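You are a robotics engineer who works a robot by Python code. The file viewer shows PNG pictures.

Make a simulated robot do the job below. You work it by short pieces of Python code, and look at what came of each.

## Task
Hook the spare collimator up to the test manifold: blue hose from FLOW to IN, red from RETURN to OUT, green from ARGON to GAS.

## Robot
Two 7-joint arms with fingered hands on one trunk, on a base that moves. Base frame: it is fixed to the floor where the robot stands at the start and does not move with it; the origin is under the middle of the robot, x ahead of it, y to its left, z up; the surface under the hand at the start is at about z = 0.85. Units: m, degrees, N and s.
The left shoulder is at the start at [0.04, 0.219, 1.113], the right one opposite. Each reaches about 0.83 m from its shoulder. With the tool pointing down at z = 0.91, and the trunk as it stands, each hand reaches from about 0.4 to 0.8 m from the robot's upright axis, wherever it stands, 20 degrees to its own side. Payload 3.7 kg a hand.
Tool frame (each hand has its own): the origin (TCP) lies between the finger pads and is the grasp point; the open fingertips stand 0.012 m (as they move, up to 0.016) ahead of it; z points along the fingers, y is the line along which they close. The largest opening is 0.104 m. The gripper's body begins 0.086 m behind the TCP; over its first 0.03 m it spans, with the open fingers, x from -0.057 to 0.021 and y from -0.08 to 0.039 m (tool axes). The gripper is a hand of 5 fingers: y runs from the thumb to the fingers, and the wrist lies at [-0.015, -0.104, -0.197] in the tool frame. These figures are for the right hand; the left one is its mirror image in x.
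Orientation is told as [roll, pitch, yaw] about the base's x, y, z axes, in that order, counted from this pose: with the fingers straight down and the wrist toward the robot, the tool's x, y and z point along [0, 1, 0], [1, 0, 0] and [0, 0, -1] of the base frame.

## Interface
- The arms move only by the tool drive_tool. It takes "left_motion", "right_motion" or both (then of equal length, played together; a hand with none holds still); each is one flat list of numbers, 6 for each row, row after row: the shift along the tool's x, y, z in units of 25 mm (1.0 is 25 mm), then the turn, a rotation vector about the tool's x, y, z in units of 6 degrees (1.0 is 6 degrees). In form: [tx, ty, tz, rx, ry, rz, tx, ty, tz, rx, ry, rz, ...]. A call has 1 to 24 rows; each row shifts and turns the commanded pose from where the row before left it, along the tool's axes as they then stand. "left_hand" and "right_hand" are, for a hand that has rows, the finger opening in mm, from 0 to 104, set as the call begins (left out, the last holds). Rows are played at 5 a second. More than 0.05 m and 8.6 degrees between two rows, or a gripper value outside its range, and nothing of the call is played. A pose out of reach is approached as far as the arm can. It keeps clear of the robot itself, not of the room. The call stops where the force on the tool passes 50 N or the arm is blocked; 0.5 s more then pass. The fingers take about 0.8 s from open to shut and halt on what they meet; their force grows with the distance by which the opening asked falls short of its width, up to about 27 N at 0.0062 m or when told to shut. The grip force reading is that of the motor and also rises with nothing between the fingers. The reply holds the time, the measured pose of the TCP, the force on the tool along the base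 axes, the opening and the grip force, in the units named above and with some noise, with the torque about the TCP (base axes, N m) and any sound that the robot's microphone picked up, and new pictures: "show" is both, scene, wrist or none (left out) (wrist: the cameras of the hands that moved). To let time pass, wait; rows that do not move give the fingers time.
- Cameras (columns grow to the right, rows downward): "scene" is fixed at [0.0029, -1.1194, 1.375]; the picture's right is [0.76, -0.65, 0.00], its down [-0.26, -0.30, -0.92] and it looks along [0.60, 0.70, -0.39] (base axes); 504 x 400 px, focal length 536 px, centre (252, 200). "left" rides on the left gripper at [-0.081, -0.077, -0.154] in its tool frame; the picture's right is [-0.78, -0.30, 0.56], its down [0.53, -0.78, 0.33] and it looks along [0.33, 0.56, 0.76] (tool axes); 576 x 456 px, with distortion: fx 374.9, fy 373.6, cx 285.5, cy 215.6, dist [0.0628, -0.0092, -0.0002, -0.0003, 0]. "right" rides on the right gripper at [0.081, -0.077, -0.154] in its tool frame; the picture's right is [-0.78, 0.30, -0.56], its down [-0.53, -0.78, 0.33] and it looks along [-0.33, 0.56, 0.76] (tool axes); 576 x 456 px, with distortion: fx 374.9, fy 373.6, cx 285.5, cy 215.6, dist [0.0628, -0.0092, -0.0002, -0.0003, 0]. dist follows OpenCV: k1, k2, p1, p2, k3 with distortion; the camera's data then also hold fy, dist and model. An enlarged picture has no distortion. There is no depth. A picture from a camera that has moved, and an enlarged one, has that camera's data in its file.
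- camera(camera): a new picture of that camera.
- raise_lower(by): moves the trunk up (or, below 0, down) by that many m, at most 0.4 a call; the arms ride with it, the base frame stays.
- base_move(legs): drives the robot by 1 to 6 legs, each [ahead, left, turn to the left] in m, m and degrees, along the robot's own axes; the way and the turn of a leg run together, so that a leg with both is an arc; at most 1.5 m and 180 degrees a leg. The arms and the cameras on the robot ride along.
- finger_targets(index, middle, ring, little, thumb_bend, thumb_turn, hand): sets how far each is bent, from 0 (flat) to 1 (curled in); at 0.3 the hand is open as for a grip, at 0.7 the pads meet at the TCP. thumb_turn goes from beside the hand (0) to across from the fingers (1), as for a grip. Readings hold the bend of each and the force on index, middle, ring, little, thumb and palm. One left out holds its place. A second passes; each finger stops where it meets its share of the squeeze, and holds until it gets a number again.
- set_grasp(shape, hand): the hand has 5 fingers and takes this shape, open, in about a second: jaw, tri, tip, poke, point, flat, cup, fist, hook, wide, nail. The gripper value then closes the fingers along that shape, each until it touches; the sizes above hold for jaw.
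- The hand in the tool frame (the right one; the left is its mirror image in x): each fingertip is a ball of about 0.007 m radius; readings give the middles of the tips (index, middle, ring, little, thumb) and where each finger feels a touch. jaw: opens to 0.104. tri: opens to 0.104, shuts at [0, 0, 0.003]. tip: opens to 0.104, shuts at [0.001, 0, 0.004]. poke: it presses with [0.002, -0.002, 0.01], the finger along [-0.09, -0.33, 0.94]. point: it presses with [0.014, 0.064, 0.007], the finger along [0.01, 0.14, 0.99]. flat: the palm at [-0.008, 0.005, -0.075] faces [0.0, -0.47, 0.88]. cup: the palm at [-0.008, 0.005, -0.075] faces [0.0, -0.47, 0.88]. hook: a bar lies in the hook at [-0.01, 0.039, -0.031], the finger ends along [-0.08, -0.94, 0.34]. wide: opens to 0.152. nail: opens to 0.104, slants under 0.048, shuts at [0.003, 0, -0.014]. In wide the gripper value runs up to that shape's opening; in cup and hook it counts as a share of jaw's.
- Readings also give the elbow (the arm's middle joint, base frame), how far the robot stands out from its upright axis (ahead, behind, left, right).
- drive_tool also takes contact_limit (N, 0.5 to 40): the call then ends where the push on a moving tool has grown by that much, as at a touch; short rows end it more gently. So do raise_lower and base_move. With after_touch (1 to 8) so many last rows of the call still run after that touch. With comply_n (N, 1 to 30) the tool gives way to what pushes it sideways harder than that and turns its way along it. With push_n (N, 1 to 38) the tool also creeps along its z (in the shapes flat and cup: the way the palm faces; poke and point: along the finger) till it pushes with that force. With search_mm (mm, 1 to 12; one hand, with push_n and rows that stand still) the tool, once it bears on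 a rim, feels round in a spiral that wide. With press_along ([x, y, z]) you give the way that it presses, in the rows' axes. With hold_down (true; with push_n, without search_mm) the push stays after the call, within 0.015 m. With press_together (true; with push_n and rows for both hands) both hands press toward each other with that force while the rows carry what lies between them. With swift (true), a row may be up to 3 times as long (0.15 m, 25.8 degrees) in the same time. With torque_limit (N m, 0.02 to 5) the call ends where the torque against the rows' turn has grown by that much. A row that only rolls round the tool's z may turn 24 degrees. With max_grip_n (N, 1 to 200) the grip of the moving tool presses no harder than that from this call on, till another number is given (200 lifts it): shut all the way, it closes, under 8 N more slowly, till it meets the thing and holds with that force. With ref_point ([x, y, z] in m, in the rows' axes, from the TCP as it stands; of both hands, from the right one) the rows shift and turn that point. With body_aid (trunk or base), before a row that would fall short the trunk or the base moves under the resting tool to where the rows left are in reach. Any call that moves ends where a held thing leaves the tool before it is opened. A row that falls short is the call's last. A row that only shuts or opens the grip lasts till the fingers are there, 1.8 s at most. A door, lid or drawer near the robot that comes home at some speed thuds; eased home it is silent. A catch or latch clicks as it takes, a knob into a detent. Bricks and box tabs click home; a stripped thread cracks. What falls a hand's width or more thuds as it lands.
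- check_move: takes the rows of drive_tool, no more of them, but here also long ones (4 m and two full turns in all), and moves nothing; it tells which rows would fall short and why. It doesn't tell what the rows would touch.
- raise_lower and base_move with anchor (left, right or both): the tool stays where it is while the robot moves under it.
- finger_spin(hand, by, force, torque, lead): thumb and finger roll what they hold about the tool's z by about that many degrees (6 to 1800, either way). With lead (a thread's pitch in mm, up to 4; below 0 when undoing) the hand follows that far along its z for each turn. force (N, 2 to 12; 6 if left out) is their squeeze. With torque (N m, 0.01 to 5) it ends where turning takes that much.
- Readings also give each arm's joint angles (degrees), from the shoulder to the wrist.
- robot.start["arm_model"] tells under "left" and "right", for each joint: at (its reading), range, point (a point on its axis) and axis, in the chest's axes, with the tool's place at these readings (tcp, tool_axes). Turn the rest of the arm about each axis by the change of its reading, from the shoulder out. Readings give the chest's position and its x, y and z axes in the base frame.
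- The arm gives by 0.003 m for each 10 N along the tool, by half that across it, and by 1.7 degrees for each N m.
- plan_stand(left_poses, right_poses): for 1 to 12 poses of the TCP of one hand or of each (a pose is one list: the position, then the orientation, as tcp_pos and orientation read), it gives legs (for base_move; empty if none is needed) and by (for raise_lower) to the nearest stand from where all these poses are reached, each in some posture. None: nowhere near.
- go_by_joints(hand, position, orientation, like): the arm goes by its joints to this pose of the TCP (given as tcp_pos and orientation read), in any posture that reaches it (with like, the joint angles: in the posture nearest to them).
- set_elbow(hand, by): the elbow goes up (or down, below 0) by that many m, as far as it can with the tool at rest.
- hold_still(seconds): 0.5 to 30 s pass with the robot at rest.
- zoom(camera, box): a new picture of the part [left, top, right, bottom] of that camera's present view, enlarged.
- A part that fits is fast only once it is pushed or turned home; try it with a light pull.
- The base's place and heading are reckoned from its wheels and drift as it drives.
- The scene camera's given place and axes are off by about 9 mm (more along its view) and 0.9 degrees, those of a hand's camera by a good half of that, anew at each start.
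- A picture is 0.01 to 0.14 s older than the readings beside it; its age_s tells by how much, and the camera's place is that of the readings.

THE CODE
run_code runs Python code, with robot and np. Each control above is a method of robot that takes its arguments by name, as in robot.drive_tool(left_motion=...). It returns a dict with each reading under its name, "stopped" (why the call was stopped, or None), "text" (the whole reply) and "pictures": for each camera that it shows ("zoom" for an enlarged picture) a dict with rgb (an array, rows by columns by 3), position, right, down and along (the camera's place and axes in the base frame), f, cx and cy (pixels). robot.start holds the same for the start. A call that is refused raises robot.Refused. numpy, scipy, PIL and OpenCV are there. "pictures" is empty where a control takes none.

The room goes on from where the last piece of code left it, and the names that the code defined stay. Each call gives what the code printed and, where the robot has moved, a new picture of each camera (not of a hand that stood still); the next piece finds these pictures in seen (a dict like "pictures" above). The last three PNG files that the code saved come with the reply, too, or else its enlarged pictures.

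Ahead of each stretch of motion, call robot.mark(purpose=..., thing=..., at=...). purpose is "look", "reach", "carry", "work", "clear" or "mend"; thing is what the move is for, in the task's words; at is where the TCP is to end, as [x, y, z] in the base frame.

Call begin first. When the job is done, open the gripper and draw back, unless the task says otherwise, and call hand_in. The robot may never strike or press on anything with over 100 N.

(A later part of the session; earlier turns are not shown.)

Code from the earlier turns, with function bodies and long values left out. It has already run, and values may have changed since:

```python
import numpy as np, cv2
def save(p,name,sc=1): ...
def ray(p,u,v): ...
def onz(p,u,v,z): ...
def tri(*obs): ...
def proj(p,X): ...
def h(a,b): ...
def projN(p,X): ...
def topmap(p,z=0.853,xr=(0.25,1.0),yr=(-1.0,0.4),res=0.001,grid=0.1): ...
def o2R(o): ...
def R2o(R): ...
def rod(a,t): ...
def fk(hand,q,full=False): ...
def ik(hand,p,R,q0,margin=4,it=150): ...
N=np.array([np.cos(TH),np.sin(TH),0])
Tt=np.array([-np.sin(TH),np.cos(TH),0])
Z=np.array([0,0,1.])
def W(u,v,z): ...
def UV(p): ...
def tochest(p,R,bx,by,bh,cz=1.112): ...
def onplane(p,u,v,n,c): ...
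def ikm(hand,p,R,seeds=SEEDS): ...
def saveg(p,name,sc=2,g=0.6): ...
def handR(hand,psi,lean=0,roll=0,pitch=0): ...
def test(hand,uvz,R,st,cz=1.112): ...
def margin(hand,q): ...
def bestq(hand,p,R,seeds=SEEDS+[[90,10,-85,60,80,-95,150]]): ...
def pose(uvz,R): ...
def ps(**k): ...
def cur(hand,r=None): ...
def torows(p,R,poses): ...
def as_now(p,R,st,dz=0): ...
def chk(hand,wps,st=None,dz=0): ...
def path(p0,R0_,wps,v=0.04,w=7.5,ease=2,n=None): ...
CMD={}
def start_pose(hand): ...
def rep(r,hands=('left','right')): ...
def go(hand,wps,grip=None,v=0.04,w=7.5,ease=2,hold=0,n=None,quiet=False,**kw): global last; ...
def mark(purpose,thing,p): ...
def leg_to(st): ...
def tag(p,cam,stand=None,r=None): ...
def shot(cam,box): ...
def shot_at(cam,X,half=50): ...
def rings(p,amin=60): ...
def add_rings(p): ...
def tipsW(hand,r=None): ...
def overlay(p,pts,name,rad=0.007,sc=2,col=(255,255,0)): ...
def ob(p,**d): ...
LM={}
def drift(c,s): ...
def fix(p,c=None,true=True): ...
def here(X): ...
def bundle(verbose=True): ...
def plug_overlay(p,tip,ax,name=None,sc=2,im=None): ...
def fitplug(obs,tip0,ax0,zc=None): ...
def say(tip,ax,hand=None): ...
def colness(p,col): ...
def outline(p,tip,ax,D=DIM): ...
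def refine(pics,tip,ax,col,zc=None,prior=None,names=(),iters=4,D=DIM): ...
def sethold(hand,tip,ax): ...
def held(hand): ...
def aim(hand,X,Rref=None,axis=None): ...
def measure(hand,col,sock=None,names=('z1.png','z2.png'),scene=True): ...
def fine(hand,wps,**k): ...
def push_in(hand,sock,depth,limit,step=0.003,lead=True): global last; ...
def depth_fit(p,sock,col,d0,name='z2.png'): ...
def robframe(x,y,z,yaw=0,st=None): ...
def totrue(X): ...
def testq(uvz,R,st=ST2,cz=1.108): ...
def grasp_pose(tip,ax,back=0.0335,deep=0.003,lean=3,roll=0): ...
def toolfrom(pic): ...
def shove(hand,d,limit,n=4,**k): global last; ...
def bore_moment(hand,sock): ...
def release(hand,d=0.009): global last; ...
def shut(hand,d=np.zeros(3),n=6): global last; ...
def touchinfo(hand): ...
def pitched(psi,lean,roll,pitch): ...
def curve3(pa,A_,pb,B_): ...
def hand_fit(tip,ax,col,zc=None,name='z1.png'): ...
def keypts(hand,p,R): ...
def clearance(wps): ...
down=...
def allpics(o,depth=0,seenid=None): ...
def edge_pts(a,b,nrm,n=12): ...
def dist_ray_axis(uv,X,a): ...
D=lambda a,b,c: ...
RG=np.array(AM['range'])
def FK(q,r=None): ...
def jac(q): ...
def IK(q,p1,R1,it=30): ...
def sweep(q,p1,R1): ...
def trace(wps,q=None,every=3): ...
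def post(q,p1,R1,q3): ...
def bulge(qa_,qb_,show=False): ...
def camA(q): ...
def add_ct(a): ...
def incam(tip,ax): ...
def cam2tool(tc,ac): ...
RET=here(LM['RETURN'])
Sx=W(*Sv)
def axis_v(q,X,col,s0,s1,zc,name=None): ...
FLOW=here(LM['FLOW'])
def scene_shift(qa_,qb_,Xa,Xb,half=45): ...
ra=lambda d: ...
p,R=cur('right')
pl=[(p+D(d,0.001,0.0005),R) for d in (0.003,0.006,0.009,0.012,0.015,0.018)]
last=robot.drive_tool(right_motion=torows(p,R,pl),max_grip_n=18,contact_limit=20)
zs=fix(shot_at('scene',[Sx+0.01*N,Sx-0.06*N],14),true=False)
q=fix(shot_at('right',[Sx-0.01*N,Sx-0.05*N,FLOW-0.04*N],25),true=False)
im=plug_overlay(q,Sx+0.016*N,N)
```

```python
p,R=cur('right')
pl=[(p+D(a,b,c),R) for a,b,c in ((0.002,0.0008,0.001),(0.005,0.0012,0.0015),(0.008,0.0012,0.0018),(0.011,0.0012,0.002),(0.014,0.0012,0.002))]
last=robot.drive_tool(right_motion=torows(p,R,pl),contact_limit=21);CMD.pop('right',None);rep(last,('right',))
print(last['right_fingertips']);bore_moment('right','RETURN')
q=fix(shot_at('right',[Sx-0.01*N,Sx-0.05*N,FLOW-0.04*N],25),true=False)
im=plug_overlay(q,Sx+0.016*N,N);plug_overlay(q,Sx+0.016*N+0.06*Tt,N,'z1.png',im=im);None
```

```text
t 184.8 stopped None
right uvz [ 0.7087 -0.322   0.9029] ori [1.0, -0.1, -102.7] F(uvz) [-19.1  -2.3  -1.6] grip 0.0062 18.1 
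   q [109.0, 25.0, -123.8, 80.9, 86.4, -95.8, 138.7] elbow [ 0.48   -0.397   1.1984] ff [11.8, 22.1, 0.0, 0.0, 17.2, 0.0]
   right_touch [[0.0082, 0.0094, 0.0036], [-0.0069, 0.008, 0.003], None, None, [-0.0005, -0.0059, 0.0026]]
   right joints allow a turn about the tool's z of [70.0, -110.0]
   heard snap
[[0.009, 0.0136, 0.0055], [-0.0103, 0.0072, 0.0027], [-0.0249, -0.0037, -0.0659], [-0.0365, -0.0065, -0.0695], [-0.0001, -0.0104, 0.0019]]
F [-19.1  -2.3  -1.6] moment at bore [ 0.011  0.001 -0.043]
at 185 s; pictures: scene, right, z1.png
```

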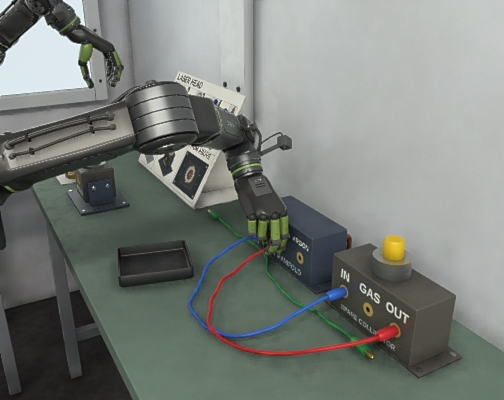

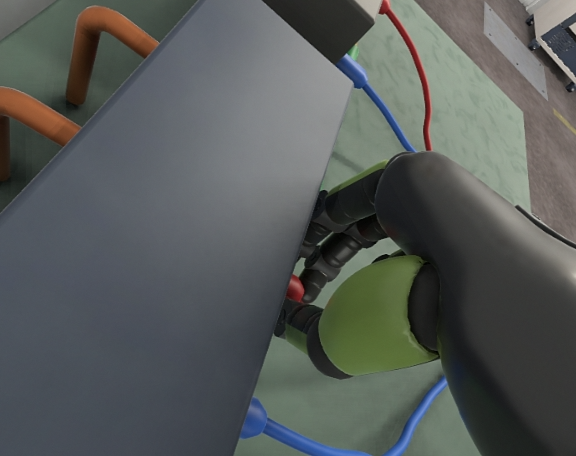

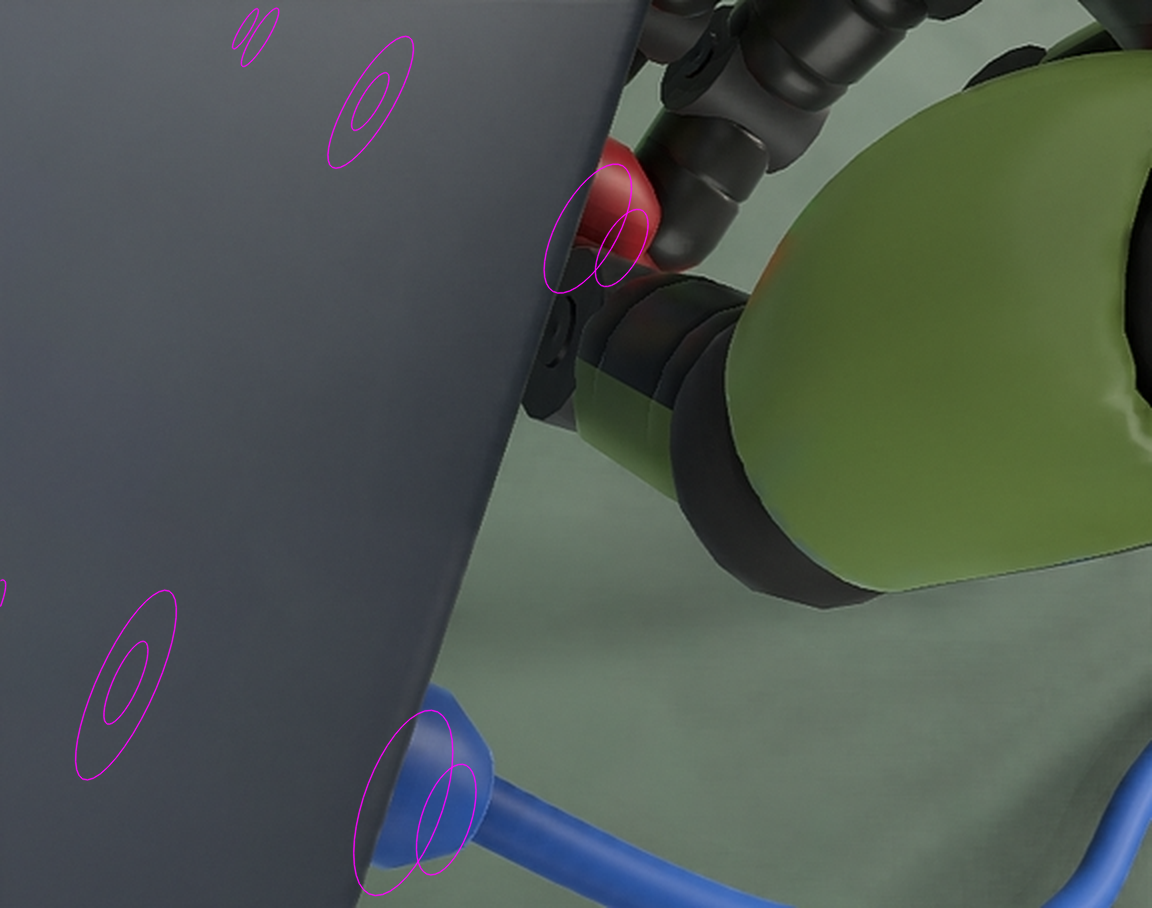

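```python
mark('work','red hose plug at RETURN, light pull',cur('right')[0]-0.006*N)
release('right',0.0135)
gt,gr=here(LM['gL_tip']),here(LM['gL_rear']);ga=(gt-gr)/np.linalg.norm(gt-gr);say(gt,ga)
zs=fix(shot_at('scene',[gt+0.012*ga,gt-0.07*ga],14),true=False);plug_overlay(zs,gt,ga,'z2.png')
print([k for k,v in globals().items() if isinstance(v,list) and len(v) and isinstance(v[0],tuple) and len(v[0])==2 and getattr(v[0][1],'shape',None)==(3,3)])
for nm in ('up','lift'):
    if nm in globals() and isinstance(globals()[nm],list):
        for p_,R_ in globals()[nm]:print(nm,UV(p_).round(3),'x',UV(R_[:,0]).round(2),'z',UV(R_[:,2]).round(2))
for p_,R_ in down:print('down',UV(p_).round(3),'x',UV(R_[:,0]).round(2),'z',UV(R_[:,2]).round(2))
```

```text
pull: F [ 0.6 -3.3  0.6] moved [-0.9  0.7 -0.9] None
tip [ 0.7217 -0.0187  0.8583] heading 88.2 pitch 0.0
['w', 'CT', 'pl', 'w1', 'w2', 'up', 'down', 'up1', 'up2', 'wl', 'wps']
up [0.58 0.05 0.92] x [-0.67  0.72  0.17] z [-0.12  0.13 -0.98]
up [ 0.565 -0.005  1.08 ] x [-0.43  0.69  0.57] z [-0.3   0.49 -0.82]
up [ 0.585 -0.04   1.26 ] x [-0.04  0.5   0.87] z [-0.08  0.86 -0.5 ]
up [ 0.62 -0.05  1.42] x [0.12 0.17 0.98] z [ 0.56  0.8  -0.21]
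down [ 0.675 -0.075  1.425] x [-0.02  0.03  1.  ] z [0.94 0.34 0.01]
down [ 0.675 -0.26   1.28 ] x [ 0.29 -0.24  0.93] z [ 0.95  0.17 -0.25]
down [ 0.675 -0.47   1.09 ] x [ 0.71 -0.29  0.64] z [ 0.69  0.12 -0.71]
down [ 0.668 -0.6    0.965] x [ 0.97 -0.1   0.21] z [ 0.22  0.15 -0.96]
at 186 s; pictures: scene, left, z2.png
```

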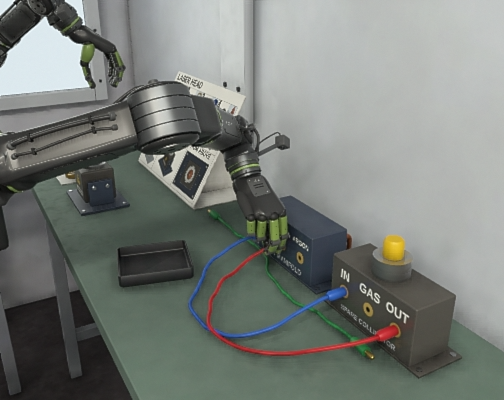

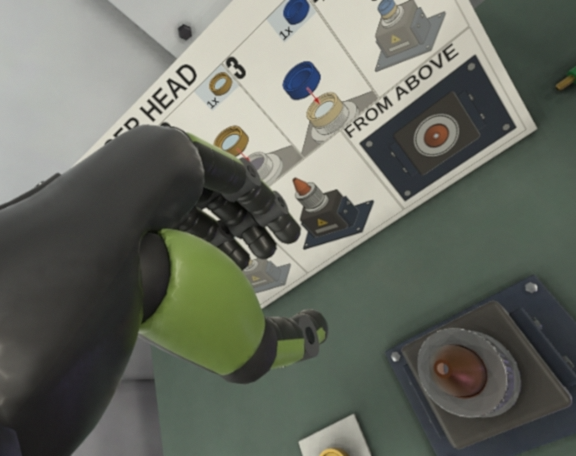

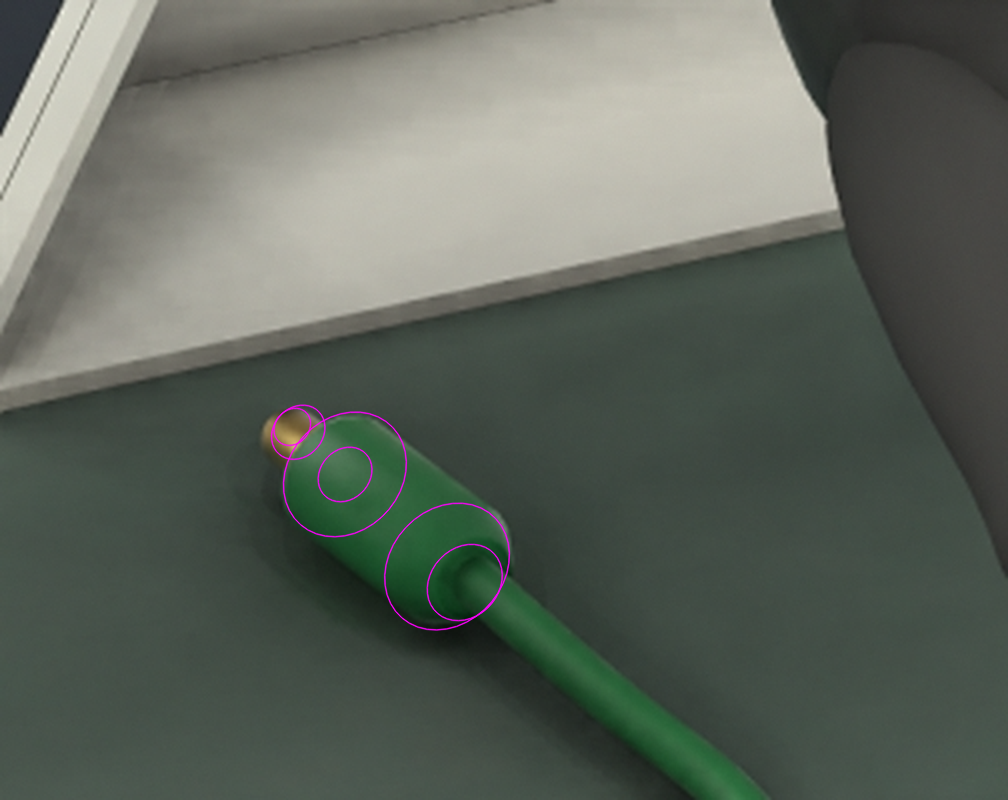

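```python
GAS=here(LM['GAS'])-0.0008*Tt;ARG=here(LM['ARGON'])
def Rxz(x,z):
    x=D(*x);x/=np.linalg.norm(x);z=D(*z);z-=x*(z@x);z/=np.linalg.norm(z);return np.stack([x,np.cross(z,x),z],1)
def trace2(p0,R0_,q,wps,every=3,show=True):
    lo=9
    for i,(p,R) in enumerate(path(p0,R0_,wps)):
        q=IK(q,p,R)
        for _ in range(8):   # keep off the joint limits by the elbow, as the arm seems to
            m=np.maximum(0,np.maximum(q-(RG[:,1]-14),(RG[:,0]+14)-q))*np.sign(q-RG.mean(1))
            if not m.any():break
            n_=np.linalg.svd(jac(q)[0])[2][-1];q=IK(q-np.clip(n_@m,-2,2)*n_,p,R,4)
        e=UV(FK(q)[2][3]);lo=min(lo,e[2])
        if show and i%every==0:print(i,UV(p).round(3),q.round(0),'elbow',e.round(3),'' if ((q>RG[:,0])&(q<RG[:,1])).all() else 'LIMIT')
    return q
gp=gt-0.0365*ga;Rg=handR('right',88,0,0)
to_g=[(W(0.69,-0.323,0.94),handR('right',3,2,0)),(W(0.67,-0.20,0.975),handR('right',45,0,0)),(gp+0.08*Z-0.01*N-0.015*Tt,handR('right',82,0,0)),(gp+0.036*Z,Rg)]
q=trace2(*cur('right'),np.array(last['right_joint angles']),to_g+[(gp+0.004*Z,Rg)]);print()
lift=[(W(0.68,-0.03,0.90),pitched(95,0,0,10)),(W(0.63,0.02,1.0),pitched(100,0,0,35)),(W(0.62,-0.01,1.2),pitched(100,0,-15,62)),(W(0.66,-0.06,1.46),Rxz((0,0.1,1),(0.55,0.83,0)))]
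qT=trace2(gp+0.004*Z,Rg,q,lift);print()
dn=[(W(0.675,-0.075,1.42),Rxz((0,0,1),(0.65,0.76,0))),(W(0.675,-0.24,1.28),Rxz((0.25,-0.28,0.93),(0.7,0.7,0))),(W(0.672,-0.43,1.09),Rxz((0.7,-0.25,0.64),(0.6,0.45,-0.6))),(W(0.66,-0.54,0.965),Rxz((0.97,-0.08,0.21),(0.22,0.15,-0.96))),(GAS-0.085*N+0.008*Z,handR('right',0,0,0))]
q=trace2(*lift[-1],qT,dn,2)
```

```text
0 [ 0.702 -0.322  0.914] [ 111.   28. -123.   86.   86.  -96.  140.] elbow [ 0.475 -0.406  1.206] 
3 [ 0.686 -0.299  0.959] [ 118.   31. -121.   97.   84.  -95.  131.] elbow [ 0.454 -0.42   1.236] 
6 [ 0.673 -0.221  0.974] [ 120.   26. -117.  104.   82.  -91.  121.] elbow [ 0.459 -0.397  1.251] 
9 [ 0.679 -0.142  0.968] [ 118.   20. -114.  103.   77.  -82.  109.] elbow [ 0.475 -0.365  1.248] 
12 [ 0.711 -0.069  0.936] [ 112.   13. -113.   94.   71.  -69.   93.] elbow [ 0.498 -0.329  1.219] 
15 [ 0.721 -0.055  0.862] [ 103.   11. -117.   91.   63.  -61.   93.] elbow [ 0.514 -0.316  1.175] 

0 [ 0.713 -0.051  0.868] [ 104.   12. -116.   93.   62.  -60.   94.] elbow [ 0.512 -0.323  1.179] 
3 [ 0.656 -0.006  0.935] [ 107.   21. -108.  108.   63.  -52.   98.] elbow [ 0.494 -0.373  1.193] 
6 [0.626 0.018 1.031] [108.  31. -98. 115.  64. -43. 105.] elbow [ 0.471 -0.418  1.195] 
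9 [ 0.619 -0.002  1.152] [112.  39. -88. 121.  62. -43. 119.] elbow [ 0.439 -0.458  1.208] 
12 [ 0.625 -0.022  1.27 ] [119.  41. -80. 118.  62. -50. 132.] elbow [ 0.42  -0.463  1.236] 
15 [ 0.642 -0.044  1.386] [128.  36. -76. 107.  63. -60. 141.] elbow [ 0.41  -0.441  1.28 ] 
18 [ 0.66 -0.06  1.46] [133.  30. -75.  95.  62. -65. 143.] elbow [ 0.405 -0.415  1.309] 

0 [ 0.664 -0.063  1.45 ] [132.  31. -76.  98.  59. -66. 147.] elbow [ 0.407 -0.417  1.305] 
2 [ 0.677 -0.09   1.399] [124.  34. -74. 108.  49. -74. 160.] elbow [ 0.423 -0.434  1.27 ] 
4 [ 0.678 -0.15   1.348] [110.  43. -62. 117.  49. -78. 160.] elbow [ 0.425 -0.475  1.205] 
6 [ 0.675 -0.218  1.299] [ 98.  54. -53. 123.  52. -77. 159.] elbow [ 0.393 -0.518  1.151] 
8 [ 0.675 -0.278  1.245] [ 92.  64. -51. 124.  60. -77. 156.] elbow [ 0.35  -0.547  1.13 ] 
10 [ 0.675 -0.337  1.187] [ 89.  71. -52. 122.  66. -80. 150.] elbow [ 0.316 -0.562  1.123] 
12 [ 0.674 -0.393  1.13 ] [ 87.  75. -55. 118.  69. -84. 143.] elbow [ 0.295 -0.569  1.118] 
14 [ 0.671 -0.442  1.077] [ 85.  75. -59. 111.  70. -90. 136.] elbow [ 0.293 -0.569  1.114] 
16 [ 0.668 -0.486  1.03 ] [ 85.  73. -63. 104.  66. -97. 125.] elbow [ 0.307 -0.565  1.111] 
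18 [ 0.663 -0.526  0.984] [  85.   69.  -70.   96.   61. -102.  116.] elbow [ 0.326 -0.558  1.107] 
20 [ 0.655 -0.56   0.934] [  86.   66.  -81.   88.   55. -102.  108.] elbow [ 0.343 -0.551  1.106] 
22 [ 0.65  -0.575  0.909] [  87.   64.  -86.   85.   53. -102.  105.] elbow [ 0.352 -0.546  1.104]
at 186 s; pictures: none, as the robot has not moved
```

```python
p,R=cur('right')
last=robot.drive_tool(right_motion=torows(p,R,[(p+D(-0.003,-0.001,0),R)]*2));print('pull',UV(last['right_wrist_force']).round(1),last.get('heard'),(UV(cur('right')[0]-p)*1000).round(1))
p,R=cur('right')
mark('clear','red hose plug at RETURN',to_g[0][0])
last=robot.drive_tool(right_motion=torows(p,R,[(p,R)]+path(p,R,to_g[:1],n=2,ease=0)),right_hand=29);CMD['right']=to_g[0]
print(chk('right',to_g[1:]))
mark('reach','green hose plug',gp+0.004*Z)
go('right',to_g[1:],v=0.035,ease=1)
t,x=hand_fit(gt,ga,'green',zc=0.858)
depth_fit(shot_at('scene',[RET,RET-0.05*N],12),'RETURN','red',0.01,'z3.png')
```

```text
pull [ 7.7 -1.5 -0.1] None [-0.9 -0.1  1.8]
every row is in reach | right fingertips at the last pose, as now bent (base frame): [[0.718, -0.2, 0.887], [0.714, -0.217, 0.887], [0.682, -0.226, 0.947], [0.678, -0.237, 0.953], [0.673, -0.198, 0.888]]
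t 191.4 stopped None
right uvz [ 0.7203 -0.0537  0.8922] ori [-0.1, 0.2, -14.1] F(uvz) [ 0.5 -0.5 -0.7] grip 0.0298 0.0 
   q [106.0, 10.7, -114.9, 91.1, 66.3, -63.4, 90.4] elbow [ 0.5076 -0.3192  1.1919] ff [0.0, 0.0, 0.0, 0.0, 0.0, 0.0]
   right joints allow a turn about the tool's z of [90.0, -130.0]
   rows 13 err mm [-0.2  1.4 -2. ] deg [-0.   0.2 -0.1]
edges [68] median res mm 0.12
tip [ 0.7195 -0.0184  0.858 ] heading 91.9 pitch 0.0
  in tool [35.4 -2.  34.1] [ 0.998 -0.07  -0.002]
depth mm 15.6 score 0.85
at 191 s; pictures: scene, right, z1.png, z3.png
```

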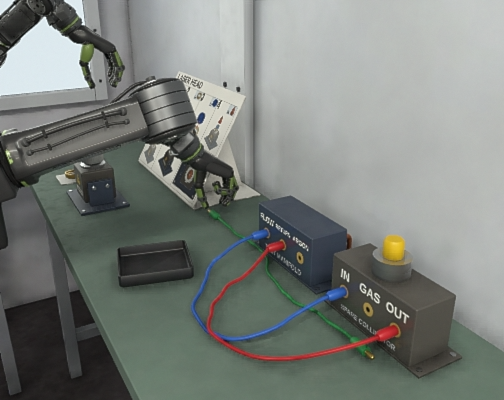

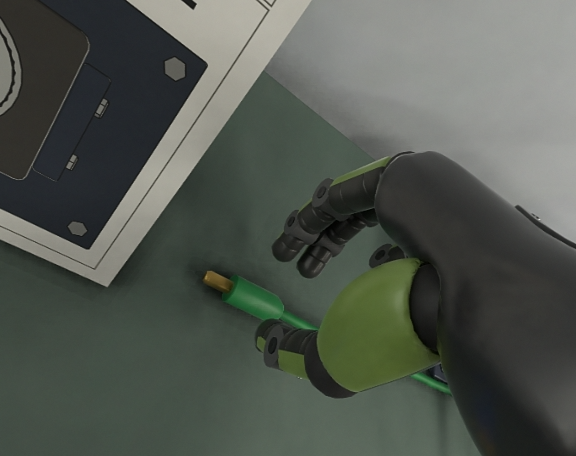

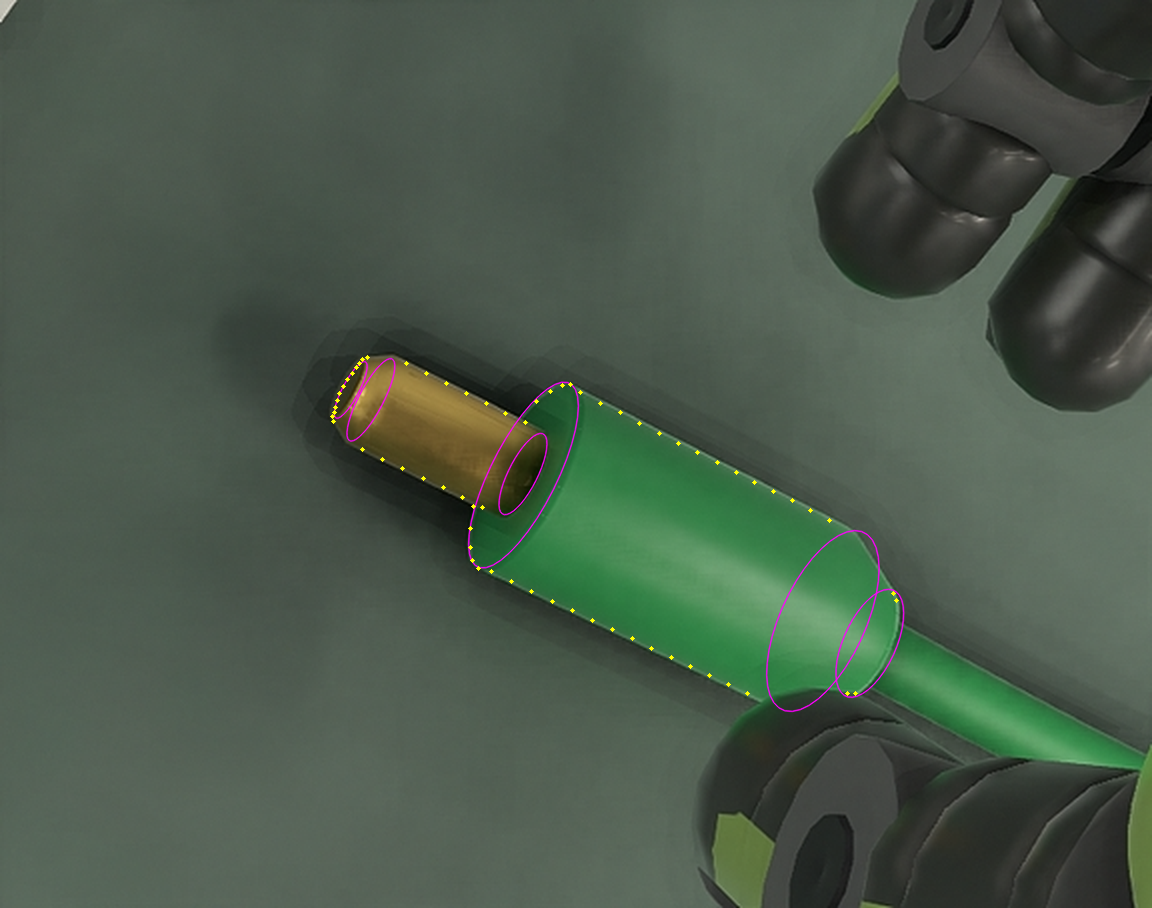

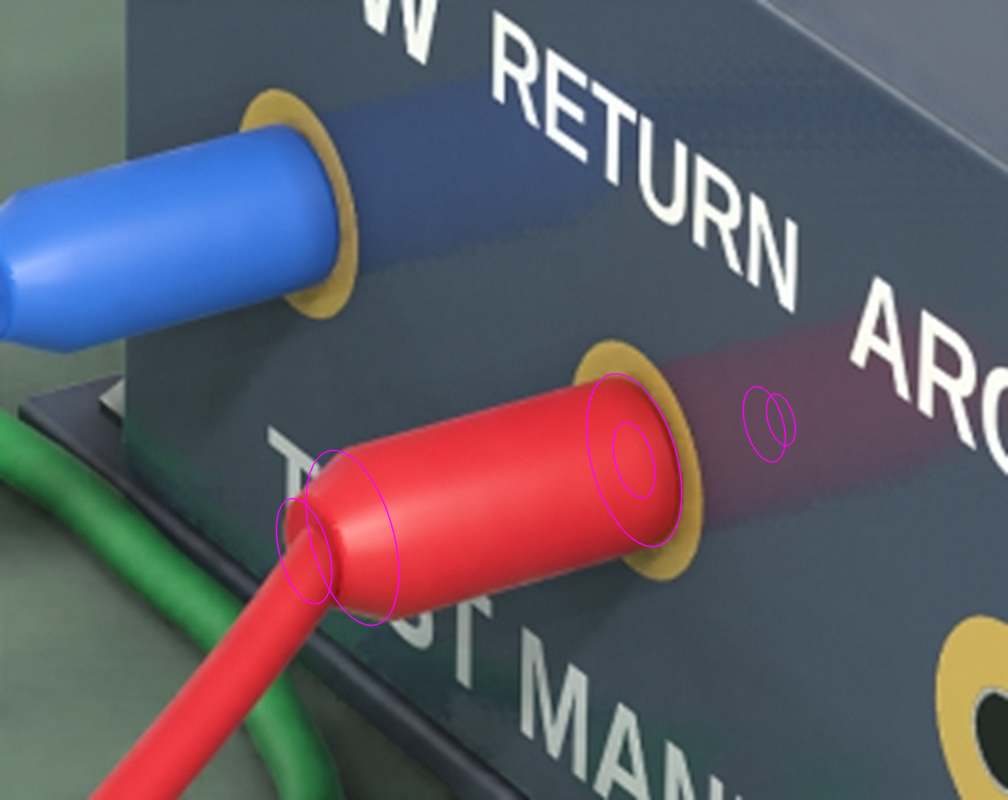

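```python
gp=t-0.0358*x;Rg=handR('right',91,0,0.5)
go('right',[(gp+0.012*Z,Rg),(gp+0.000*Z,Rg)],v=0.007,ease=1,contact_limit=3.5)
p,R=cur('right')
if last['stopped'] and p[2]<0.866:
    pl=[(p+D(0,0,d),R) for d in (-0.0005,-0.001,-0.0018,-0.0018,-0.0018,-0.0018,-0.0018)]
    last=robot.drive_tool(right_motion=torows(p,R,pl),right_hand=0,max_grip_n=14);CMD.pop('right',None);rep(last,('right',));print(last['right_fingertips'])
    t,x=hand_fit(t,x,'green',zc=0.858);sethold('right',t,x);C0=incam(t,x);print(cam2tool(*C0))
```

```text
t 193.5 stopped stopped in row 6 (right hand): the force on the tool changed by as much as was asked; the commanded pose now lies on the row's line, as far along as the tool got
right uvz [ 0.7228 -0.0545  0.8619] ori [-0.4, 0.5, -11.0] F(uvz) [0.2 0.2 1.1] grip 0.0289 0.1 
   q [102.6, 11.1, -116.1, 90.2, 62.9, -60.0, 88.7] elbow [ 0.5108 -0.3201  1.1716] ff [0.2, 0.0, 0.0, 0.0, 0.5, 0.0]
   right_touch [None, None, None, None, [0.0038, -0.0262, 0.0126]]
   right joints allow a turn about the tool's z of [90.0, -120.0]
   stopped in row 6 (right hand) the force on the tool changed by as much as was asked; the commanded pose now lies on the row's line, as far along as the tool got
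   rows 6 err mm [ 2.1 -0.4  3.9] deg [-0.4  0.1  0. ]
t 195.4 stopped None
right uvz [ 0.7235 -0.0542  0.8623] ori [-0.2, 0.4, -10.8] F(uvz) [ 1.3 -0.3  2.4] grip 0.011 14.4 
   q [102.6, 11.1, -116.1, 90.4, 62.6, -60.1, 89.0] elbow [ 0.5108 -0.3201  1.1716] ff [8.8, 5.9, 0.0, 0.0, 13.2, 0.0]
   left_mean force [-0.03, 0.17, 0.02]
   right_mean force [0.31, 0.33, 3.21]
   right_touch [[0.0077, 0.0087, 0.0058], [-0.0083, 0.0086, 0.0041], None, None, [-0.0003, -0.0087, 0.0037]]
   right joints allow a turn about the tool's z of [90.0, -120.0]
[[0.0088, 0.0125, 0.0039], [-0.0085, 0.0139, 0.0031], [-0.0246, -0.0075, -0.062], [-0.0362, -0.0068, -0.0666], [-0.0013, -0.0135, 0.0033]]
edges [60] median res mm 0.10
tip [ 0.7203 -0.019   0.858 ] heading 95.6 pitch -0.0
  in tool [35.2 -2.4  4.2] [ 0.997 -0.076 -0.003]
(array([ 0.035 , -0.0021,  0.0034]), array([ 0.9968, -0.0795, -0.0032]))
at 195 s; pictures: scene, right, z1.png
```

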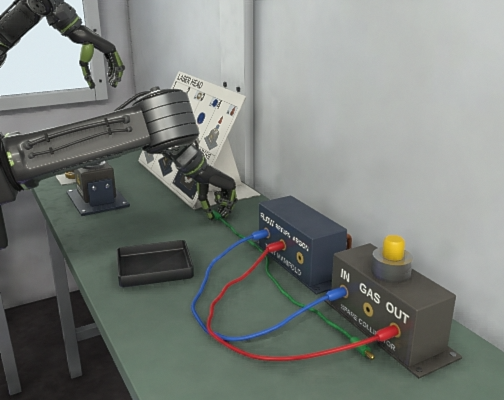

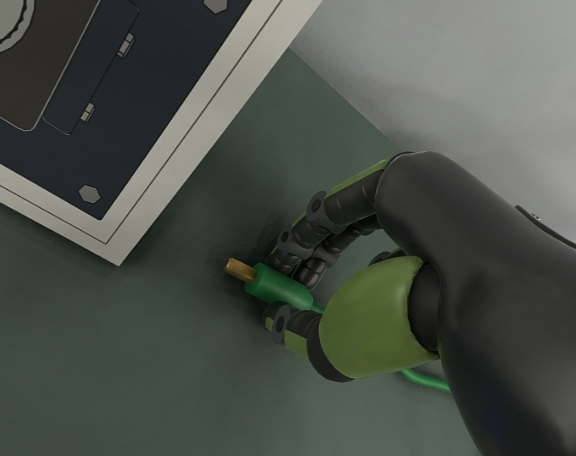

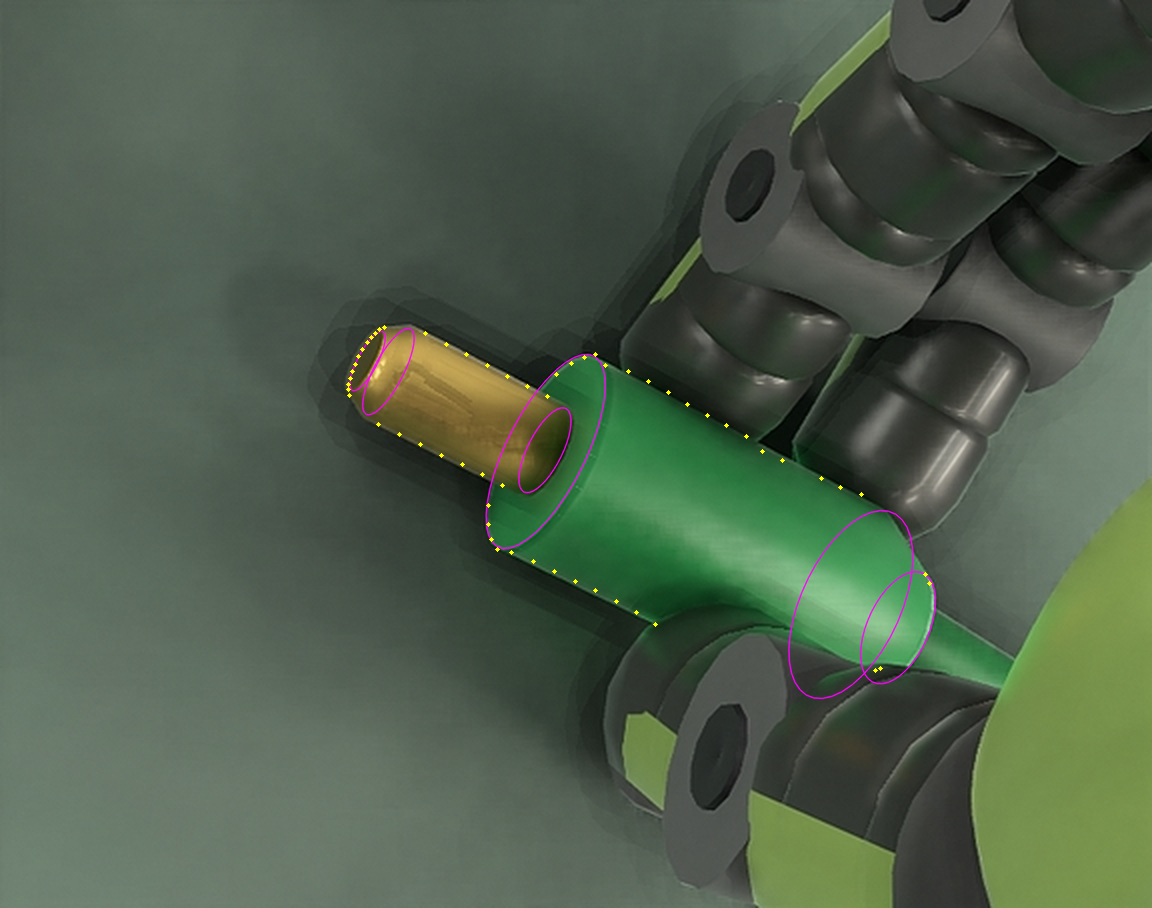

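```python
lift1=[(W(0.69,-0.038,0.895),pitched(92,0,0,8)),(W(0.655,0.015,1.0),pitched(94,0,0,32)),(W(0.66,0.03,1.13),pitched(94,0,-5,50)),(W(0.665,0.02,1.24),pitched(94,0,-12,60))]
lift2=[(W(0.675,-0.005,1.37),pitched(94,0,-22,70))]
lift3=[(W(0.675,-0.07,1.475),Rxz((0,0.05,1),(0.58,0.81,0)))]
print(chk('right',lift1+lift2+lift3));clearance(lift1+lift2+lift3)
trace2(*cur('right'),np.array(last['right_joint angles']),lift1+lift2+lift3)
Fp=W(0.71,-0.265,0.888)
for p_,R_ in [cur('right')]+lift1+lift2+lift3:print(np.linalg.norm(p_-Fp).round(3),end=' ')
```

```text
every row is in reach | right fingertips at the last pose, as now bent (base frame): [[0.654, -0.217, 1.483], [0.655, -0.22, 1.466], [0.592, -0.249, 1.451], [0.589, -0.253, 1.44], [0.637, -0.2, 1.472]]
least distance of key points: left hand 0.201 card 0.055
0 [ 0.715 -0.051  0.869] [ 103.   13. -115.   93.   62.  -59.   90.] elbow [ 0.511 -0.327  1.175] 
3 [ 0.667 -0.009  0.943] [ 106.   21. -107.  106.   63.  -55.  100.] elbow [ 0.495 -0.371  1.193] 
6 [0.655 0.023 1.047] [109.  27. -97. 110.  66. -48. 106.] elbow [ 0.478 -0.4    1.203] 
9 [0.661 0.029 1.162] [113.  30. -88. 108.  68. -46. 113.] elbow [ 0.463 -0.414  1.223] 
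12 [0.668 0.015 1.277] [119.  31. -82. 104.  70. -49. 120.] elbow [ 0.446 -0.417  1.254] 
15 [ 0.676 -0.011  1.386] [127.  29. -78.  96.  69. -54. 127.] elbow [ 0.428 -0.409  1.287] 
18 [ 0.675 -0.063  1.467] [133.  30. -77.  92.  62. -63. 143.] elbow [ 0.406 -0.41   1.311] 
0.213 0.228 0.307 0.385 0.455 0.549 0.62
at 195 s; pictures: scene
```

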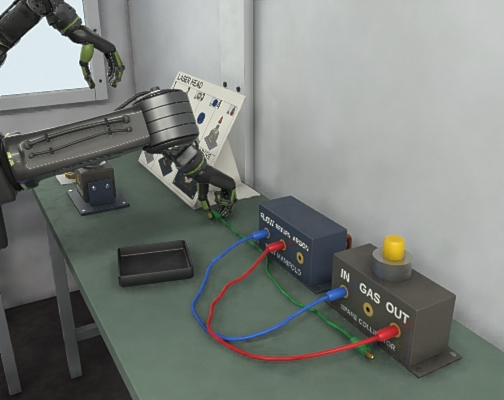

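```python
mark('carry','green hose, out from under the others',lift3[-1][0])
go('right',lift1,v=0.027,w=6)
print(last['right_fingertips'])
save(shot('scene',[170,120,420,380]),'s.png',2)
```

```text
t 199.4 stopped None
right uvz [0.6638 0.019  1.2388] ori [60.6, -6.0, -18.4] F(uvz) [ 0.6  0.1 -0.1] grip 0.011 14.0 
   q [116.3, 30.8, -82.8, 106.2, 68.6, -48.2, 118.2] elbow [ 0.453  -0.4246  1.2393] ff [6.9, 5.7, 0.0, 0.0, 12.8, 0.0]
   right_touch [[0.0079, 0.0081, 0.005], [-0.008, 0.0089, 0.0045], None, None, [-0.0003, -0.007, 0.0043]]
   right joints allow a turn about the tool's z of [130.0, -360.0]
   rows 18 err mm [-1.2 -1.  -1.2] deg [ 0. -0.  0.]
[[0.0088, 0.0125, 0.0039], [-0.0095, 0.0145, 0.003], [-0.025, -0.0041, -0.0661], [-0.0368, -0.0063, -0.0695], [-0.0009, -0.0114, 0.0028]]
at 200 s; pictures: scene, right, s.png
```

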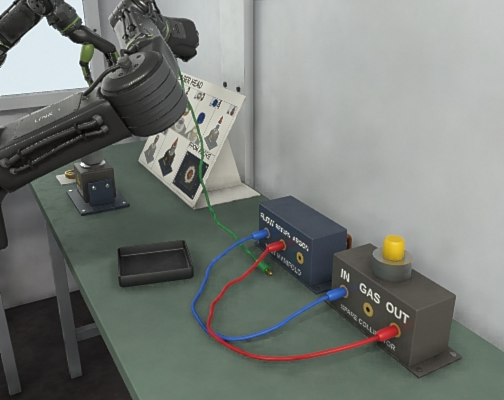

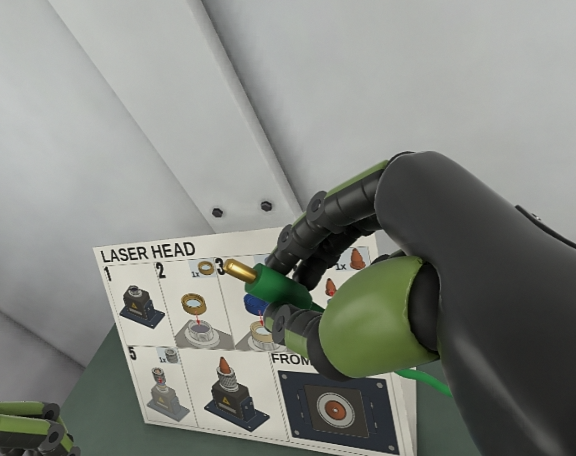

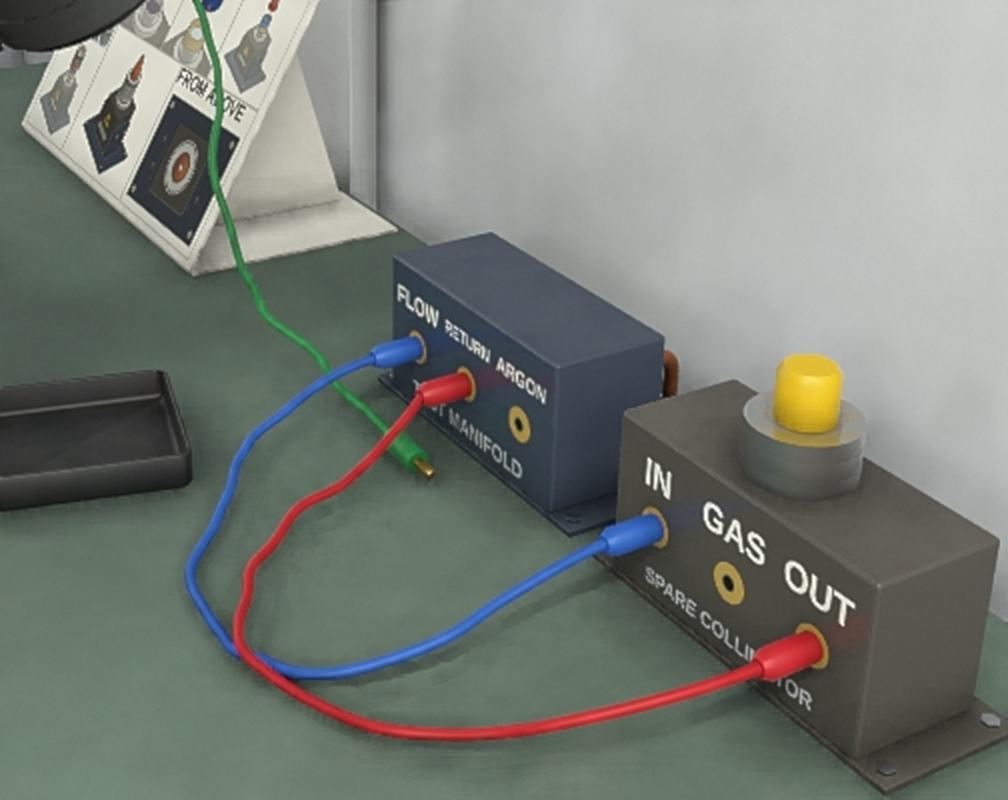

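```python
top=(W(0.685,-0.035,1.452),Rxz((0,0.08,1),(0.52,0.85,0)))
go('right',[(W(0.675,0.005,1.37),pitched(94,0,-20,72)),top],v=0.017,w=5)
print(last['right_fingertips'])
save(shot('scene',[150,100,330,290]),'s.png',2)
```

```text
t 203.5 stopped None
right uvz [ 0.6833 -0.0381  1.4495] ori [86.3, -2.5, -43.6] F(uvz) [ 0.9 -0.6 -1. ] grip 0.0102 13.3 
   q [129.9, 26.7, -75.8, 92.4, 58.9, -61.5, 144.6] elbow [ 0.4201 -0.3995  1.302 ] ff [6.7, 6.2, 0.0, 0.0, 12.9, 0.0]
   right_touch [[0.0093, 0.0079, 0.0051], [-0.0074, 0.008, 0.0036], None, None, [0.0, -0.0083, 0.004]]
   right joints allow a turn about the tool's z of [100.0, -360.0]
   rows 16 err mm [-1.7 -3.1 -2.5] deg [ 0.1 -0.2 -0.1]
[[0.0088, 0.0125, 0.0039], [-0.0088, 0.0127, 0.0025], [-0.025, -0.0041, -0.0661], [-0.0368, -0.0063, -0.0695], [-0.0002, -0.0123, 0.0024]]
at 204 s; pictures: scene, right, s.png
```

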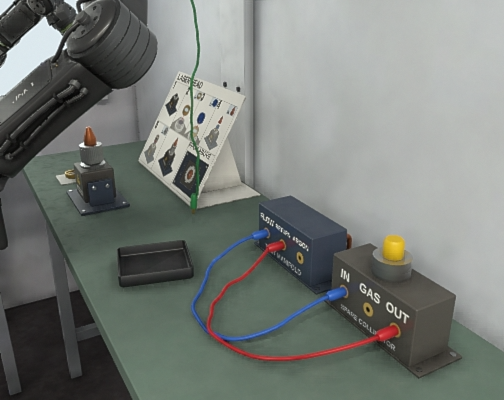

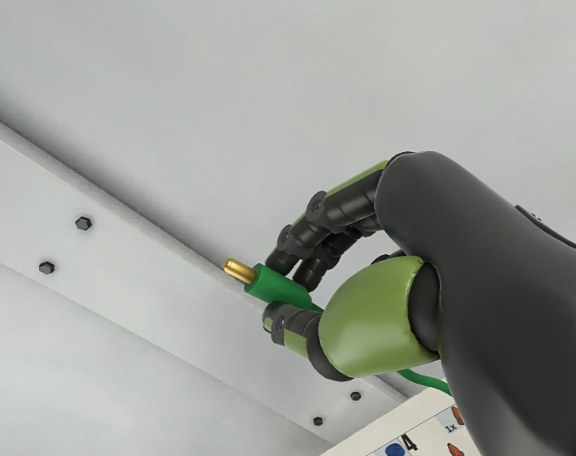

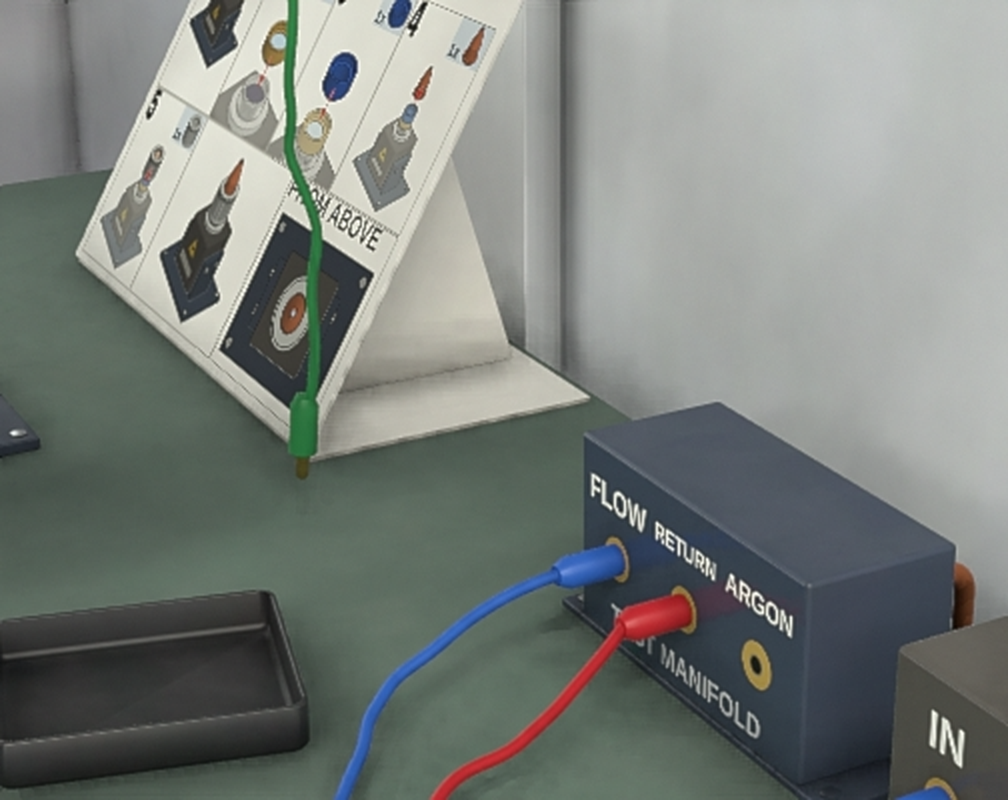

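```python
pre=aim('right',GAS-0.042*N+0.004*Z,handR('right',-4,0,0))
dn=[(W(0.70,-0.075,1.425),Rxz((0,-0.03,1),(0.58,0.81,0))),(W(0.705,-0.16,1.39),Rxz((0.06,-0.15,0.98),(0.64,0.76,0))),(W(0.70,-0.27,1.315),Rxz((0.25,-0.3,0.92),(0.7,0.7,0))),(W(0.69,-0.42,1.15),Rxz((0.62,-0.36,0.68),(0.62,0.48,-0.5))),(W(0.668,-0.535,0.985),Rxz((0.95,-0.2,0.24),(0.25,0.1,-0.96))),pre]
print(chk('right',dn));trace2(*cur('right'),np.array(last['right_joint angles']),dn,3)
pa=robot.camera(camera='scene')['pictures']['scene'];save(shot('scene',[150,150,250,230]),'s.png',2)
```

```text
every row is in reach | right fingertips at the last pose, as now bent (base frame): [[0.527, -0.71, 0.905], [0.51, -0.706, 0.906], [0.499, -0.686, 0.975], [0.489, -0.68, 0.979], [0.525, -0.684, 0.906]]
0 [ 0.688 -0.046  1.443] [129.  28. -76.  94.  57. -61. 147.] elbow [ 0.423 -0.406  1.296] 
3 [ 0.705 -0.136  1.401] [122.  41. -76. 105.  51. -63. 158.] elbow [ 0.409 -0.467  1.25 ] 
6 [ 0.702 -0.236  1.342] [115.  56. -71. 112.  59. -64. 158.] elbow [ 0.366 -0.525  1.199] 
9 [ 0.697 -0.323  1.265] [113.  67. -73. 114.  69. -70. 153.] elbow [ 0.32  -0.555  1.172] 
12 [ 0.692 -0.4    1.175] [110.  73. -77. 111.  74. -79. 147.] elbow [ 0.297 -0.566  1.156] 
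15 [ 0.684 -0.46   1.097] [108.  72. -83. 104.  74. -91. 137.] elbow [ 0.304 -0.564  1.152] 
18 [ 0.674 -0.511  1.025] [ 105.   67.  -90.   95.   68. -100.  128.] elbow [ 0.329 -0.555  1.15 ] 
21 [ 0.662 -0.56   0.939] [ 100.   62. -100.   85.   62. -100.  115.] elbow [ 0.357 -0.543  1.139]
at 207 s; pictures: scene, s.png
```

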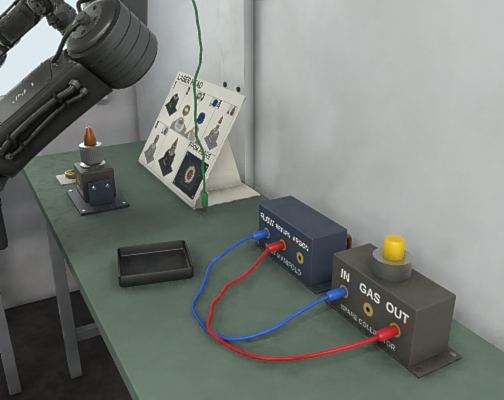

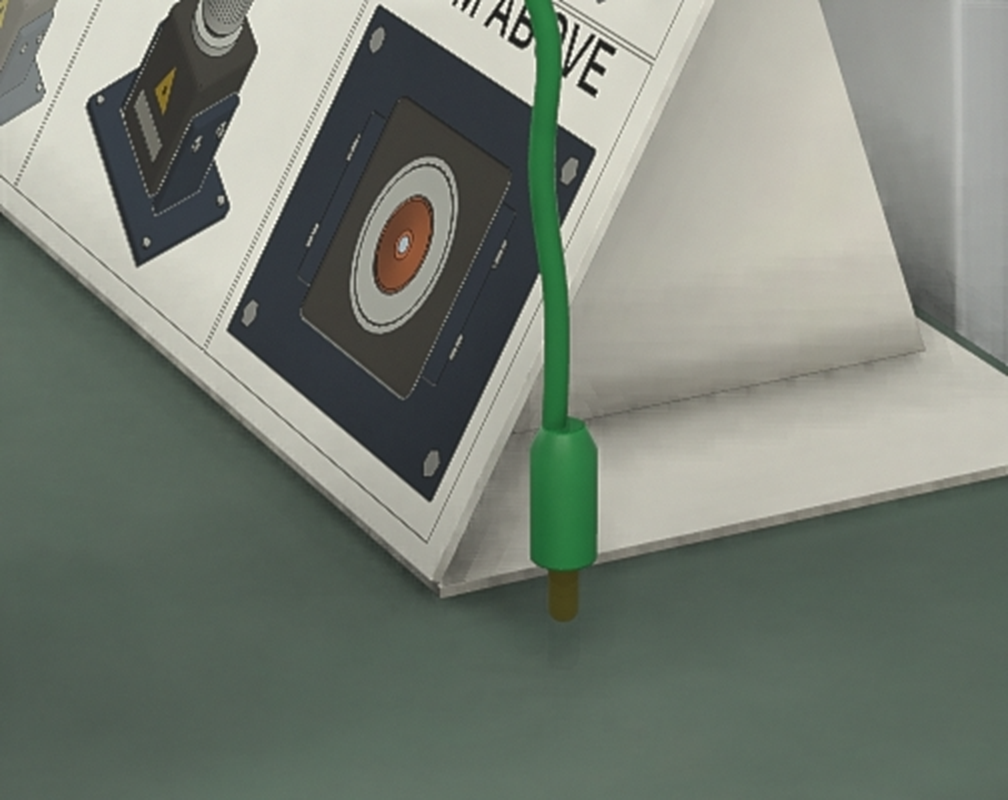

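```python
mark('carry','green hose plug to GAS',aim('right',GAS,pre[1])[0])
go('right',dn,v=0.03,w=6.5)
print(last['right_fingertips'])
save(shot('scene',[170,150,420,390]),'s.png',2)
```

```text
t 214.5 stopped None
right uvz [ 0.6568 -0.5742  0.9083] ori [-0.2, 0.4, -106.4] F(uvz) [ 0.4 -0.5 -0.6] grip 0.0108 9.9 
   q [99.4, 60.7, -105.5, 82.1, 61.7, -98.0, 112.2] elbow [ 0.3668 -0.5398  1.1366] ff [5.9, 3.2, 0.0, 0.0, 9.0, 0.0]
   right_touch [[0.009, 0.0066, 0.0048], [-0.008, 0.0083, 0.0046], None, None, [-0.0012, -0.0085, 0.0042]]
   right joints allow a turn about the tool's z of [70.0, -170.0]
   rows 29 err mm [-1.   0.1 -0.6] deg [ 0.4 -0.1 -0. ]
[[0.0087, 0.0112, 0.0043], [-0.0088, 0.0127, 0.0025], [-0.025, -0.0041, -0.0661], [-0.0368, -0.0063, -0.0695], [-0.0002, -0.0123, 0.0024]]
at 215 s; pictures: scene, right, s.png
```

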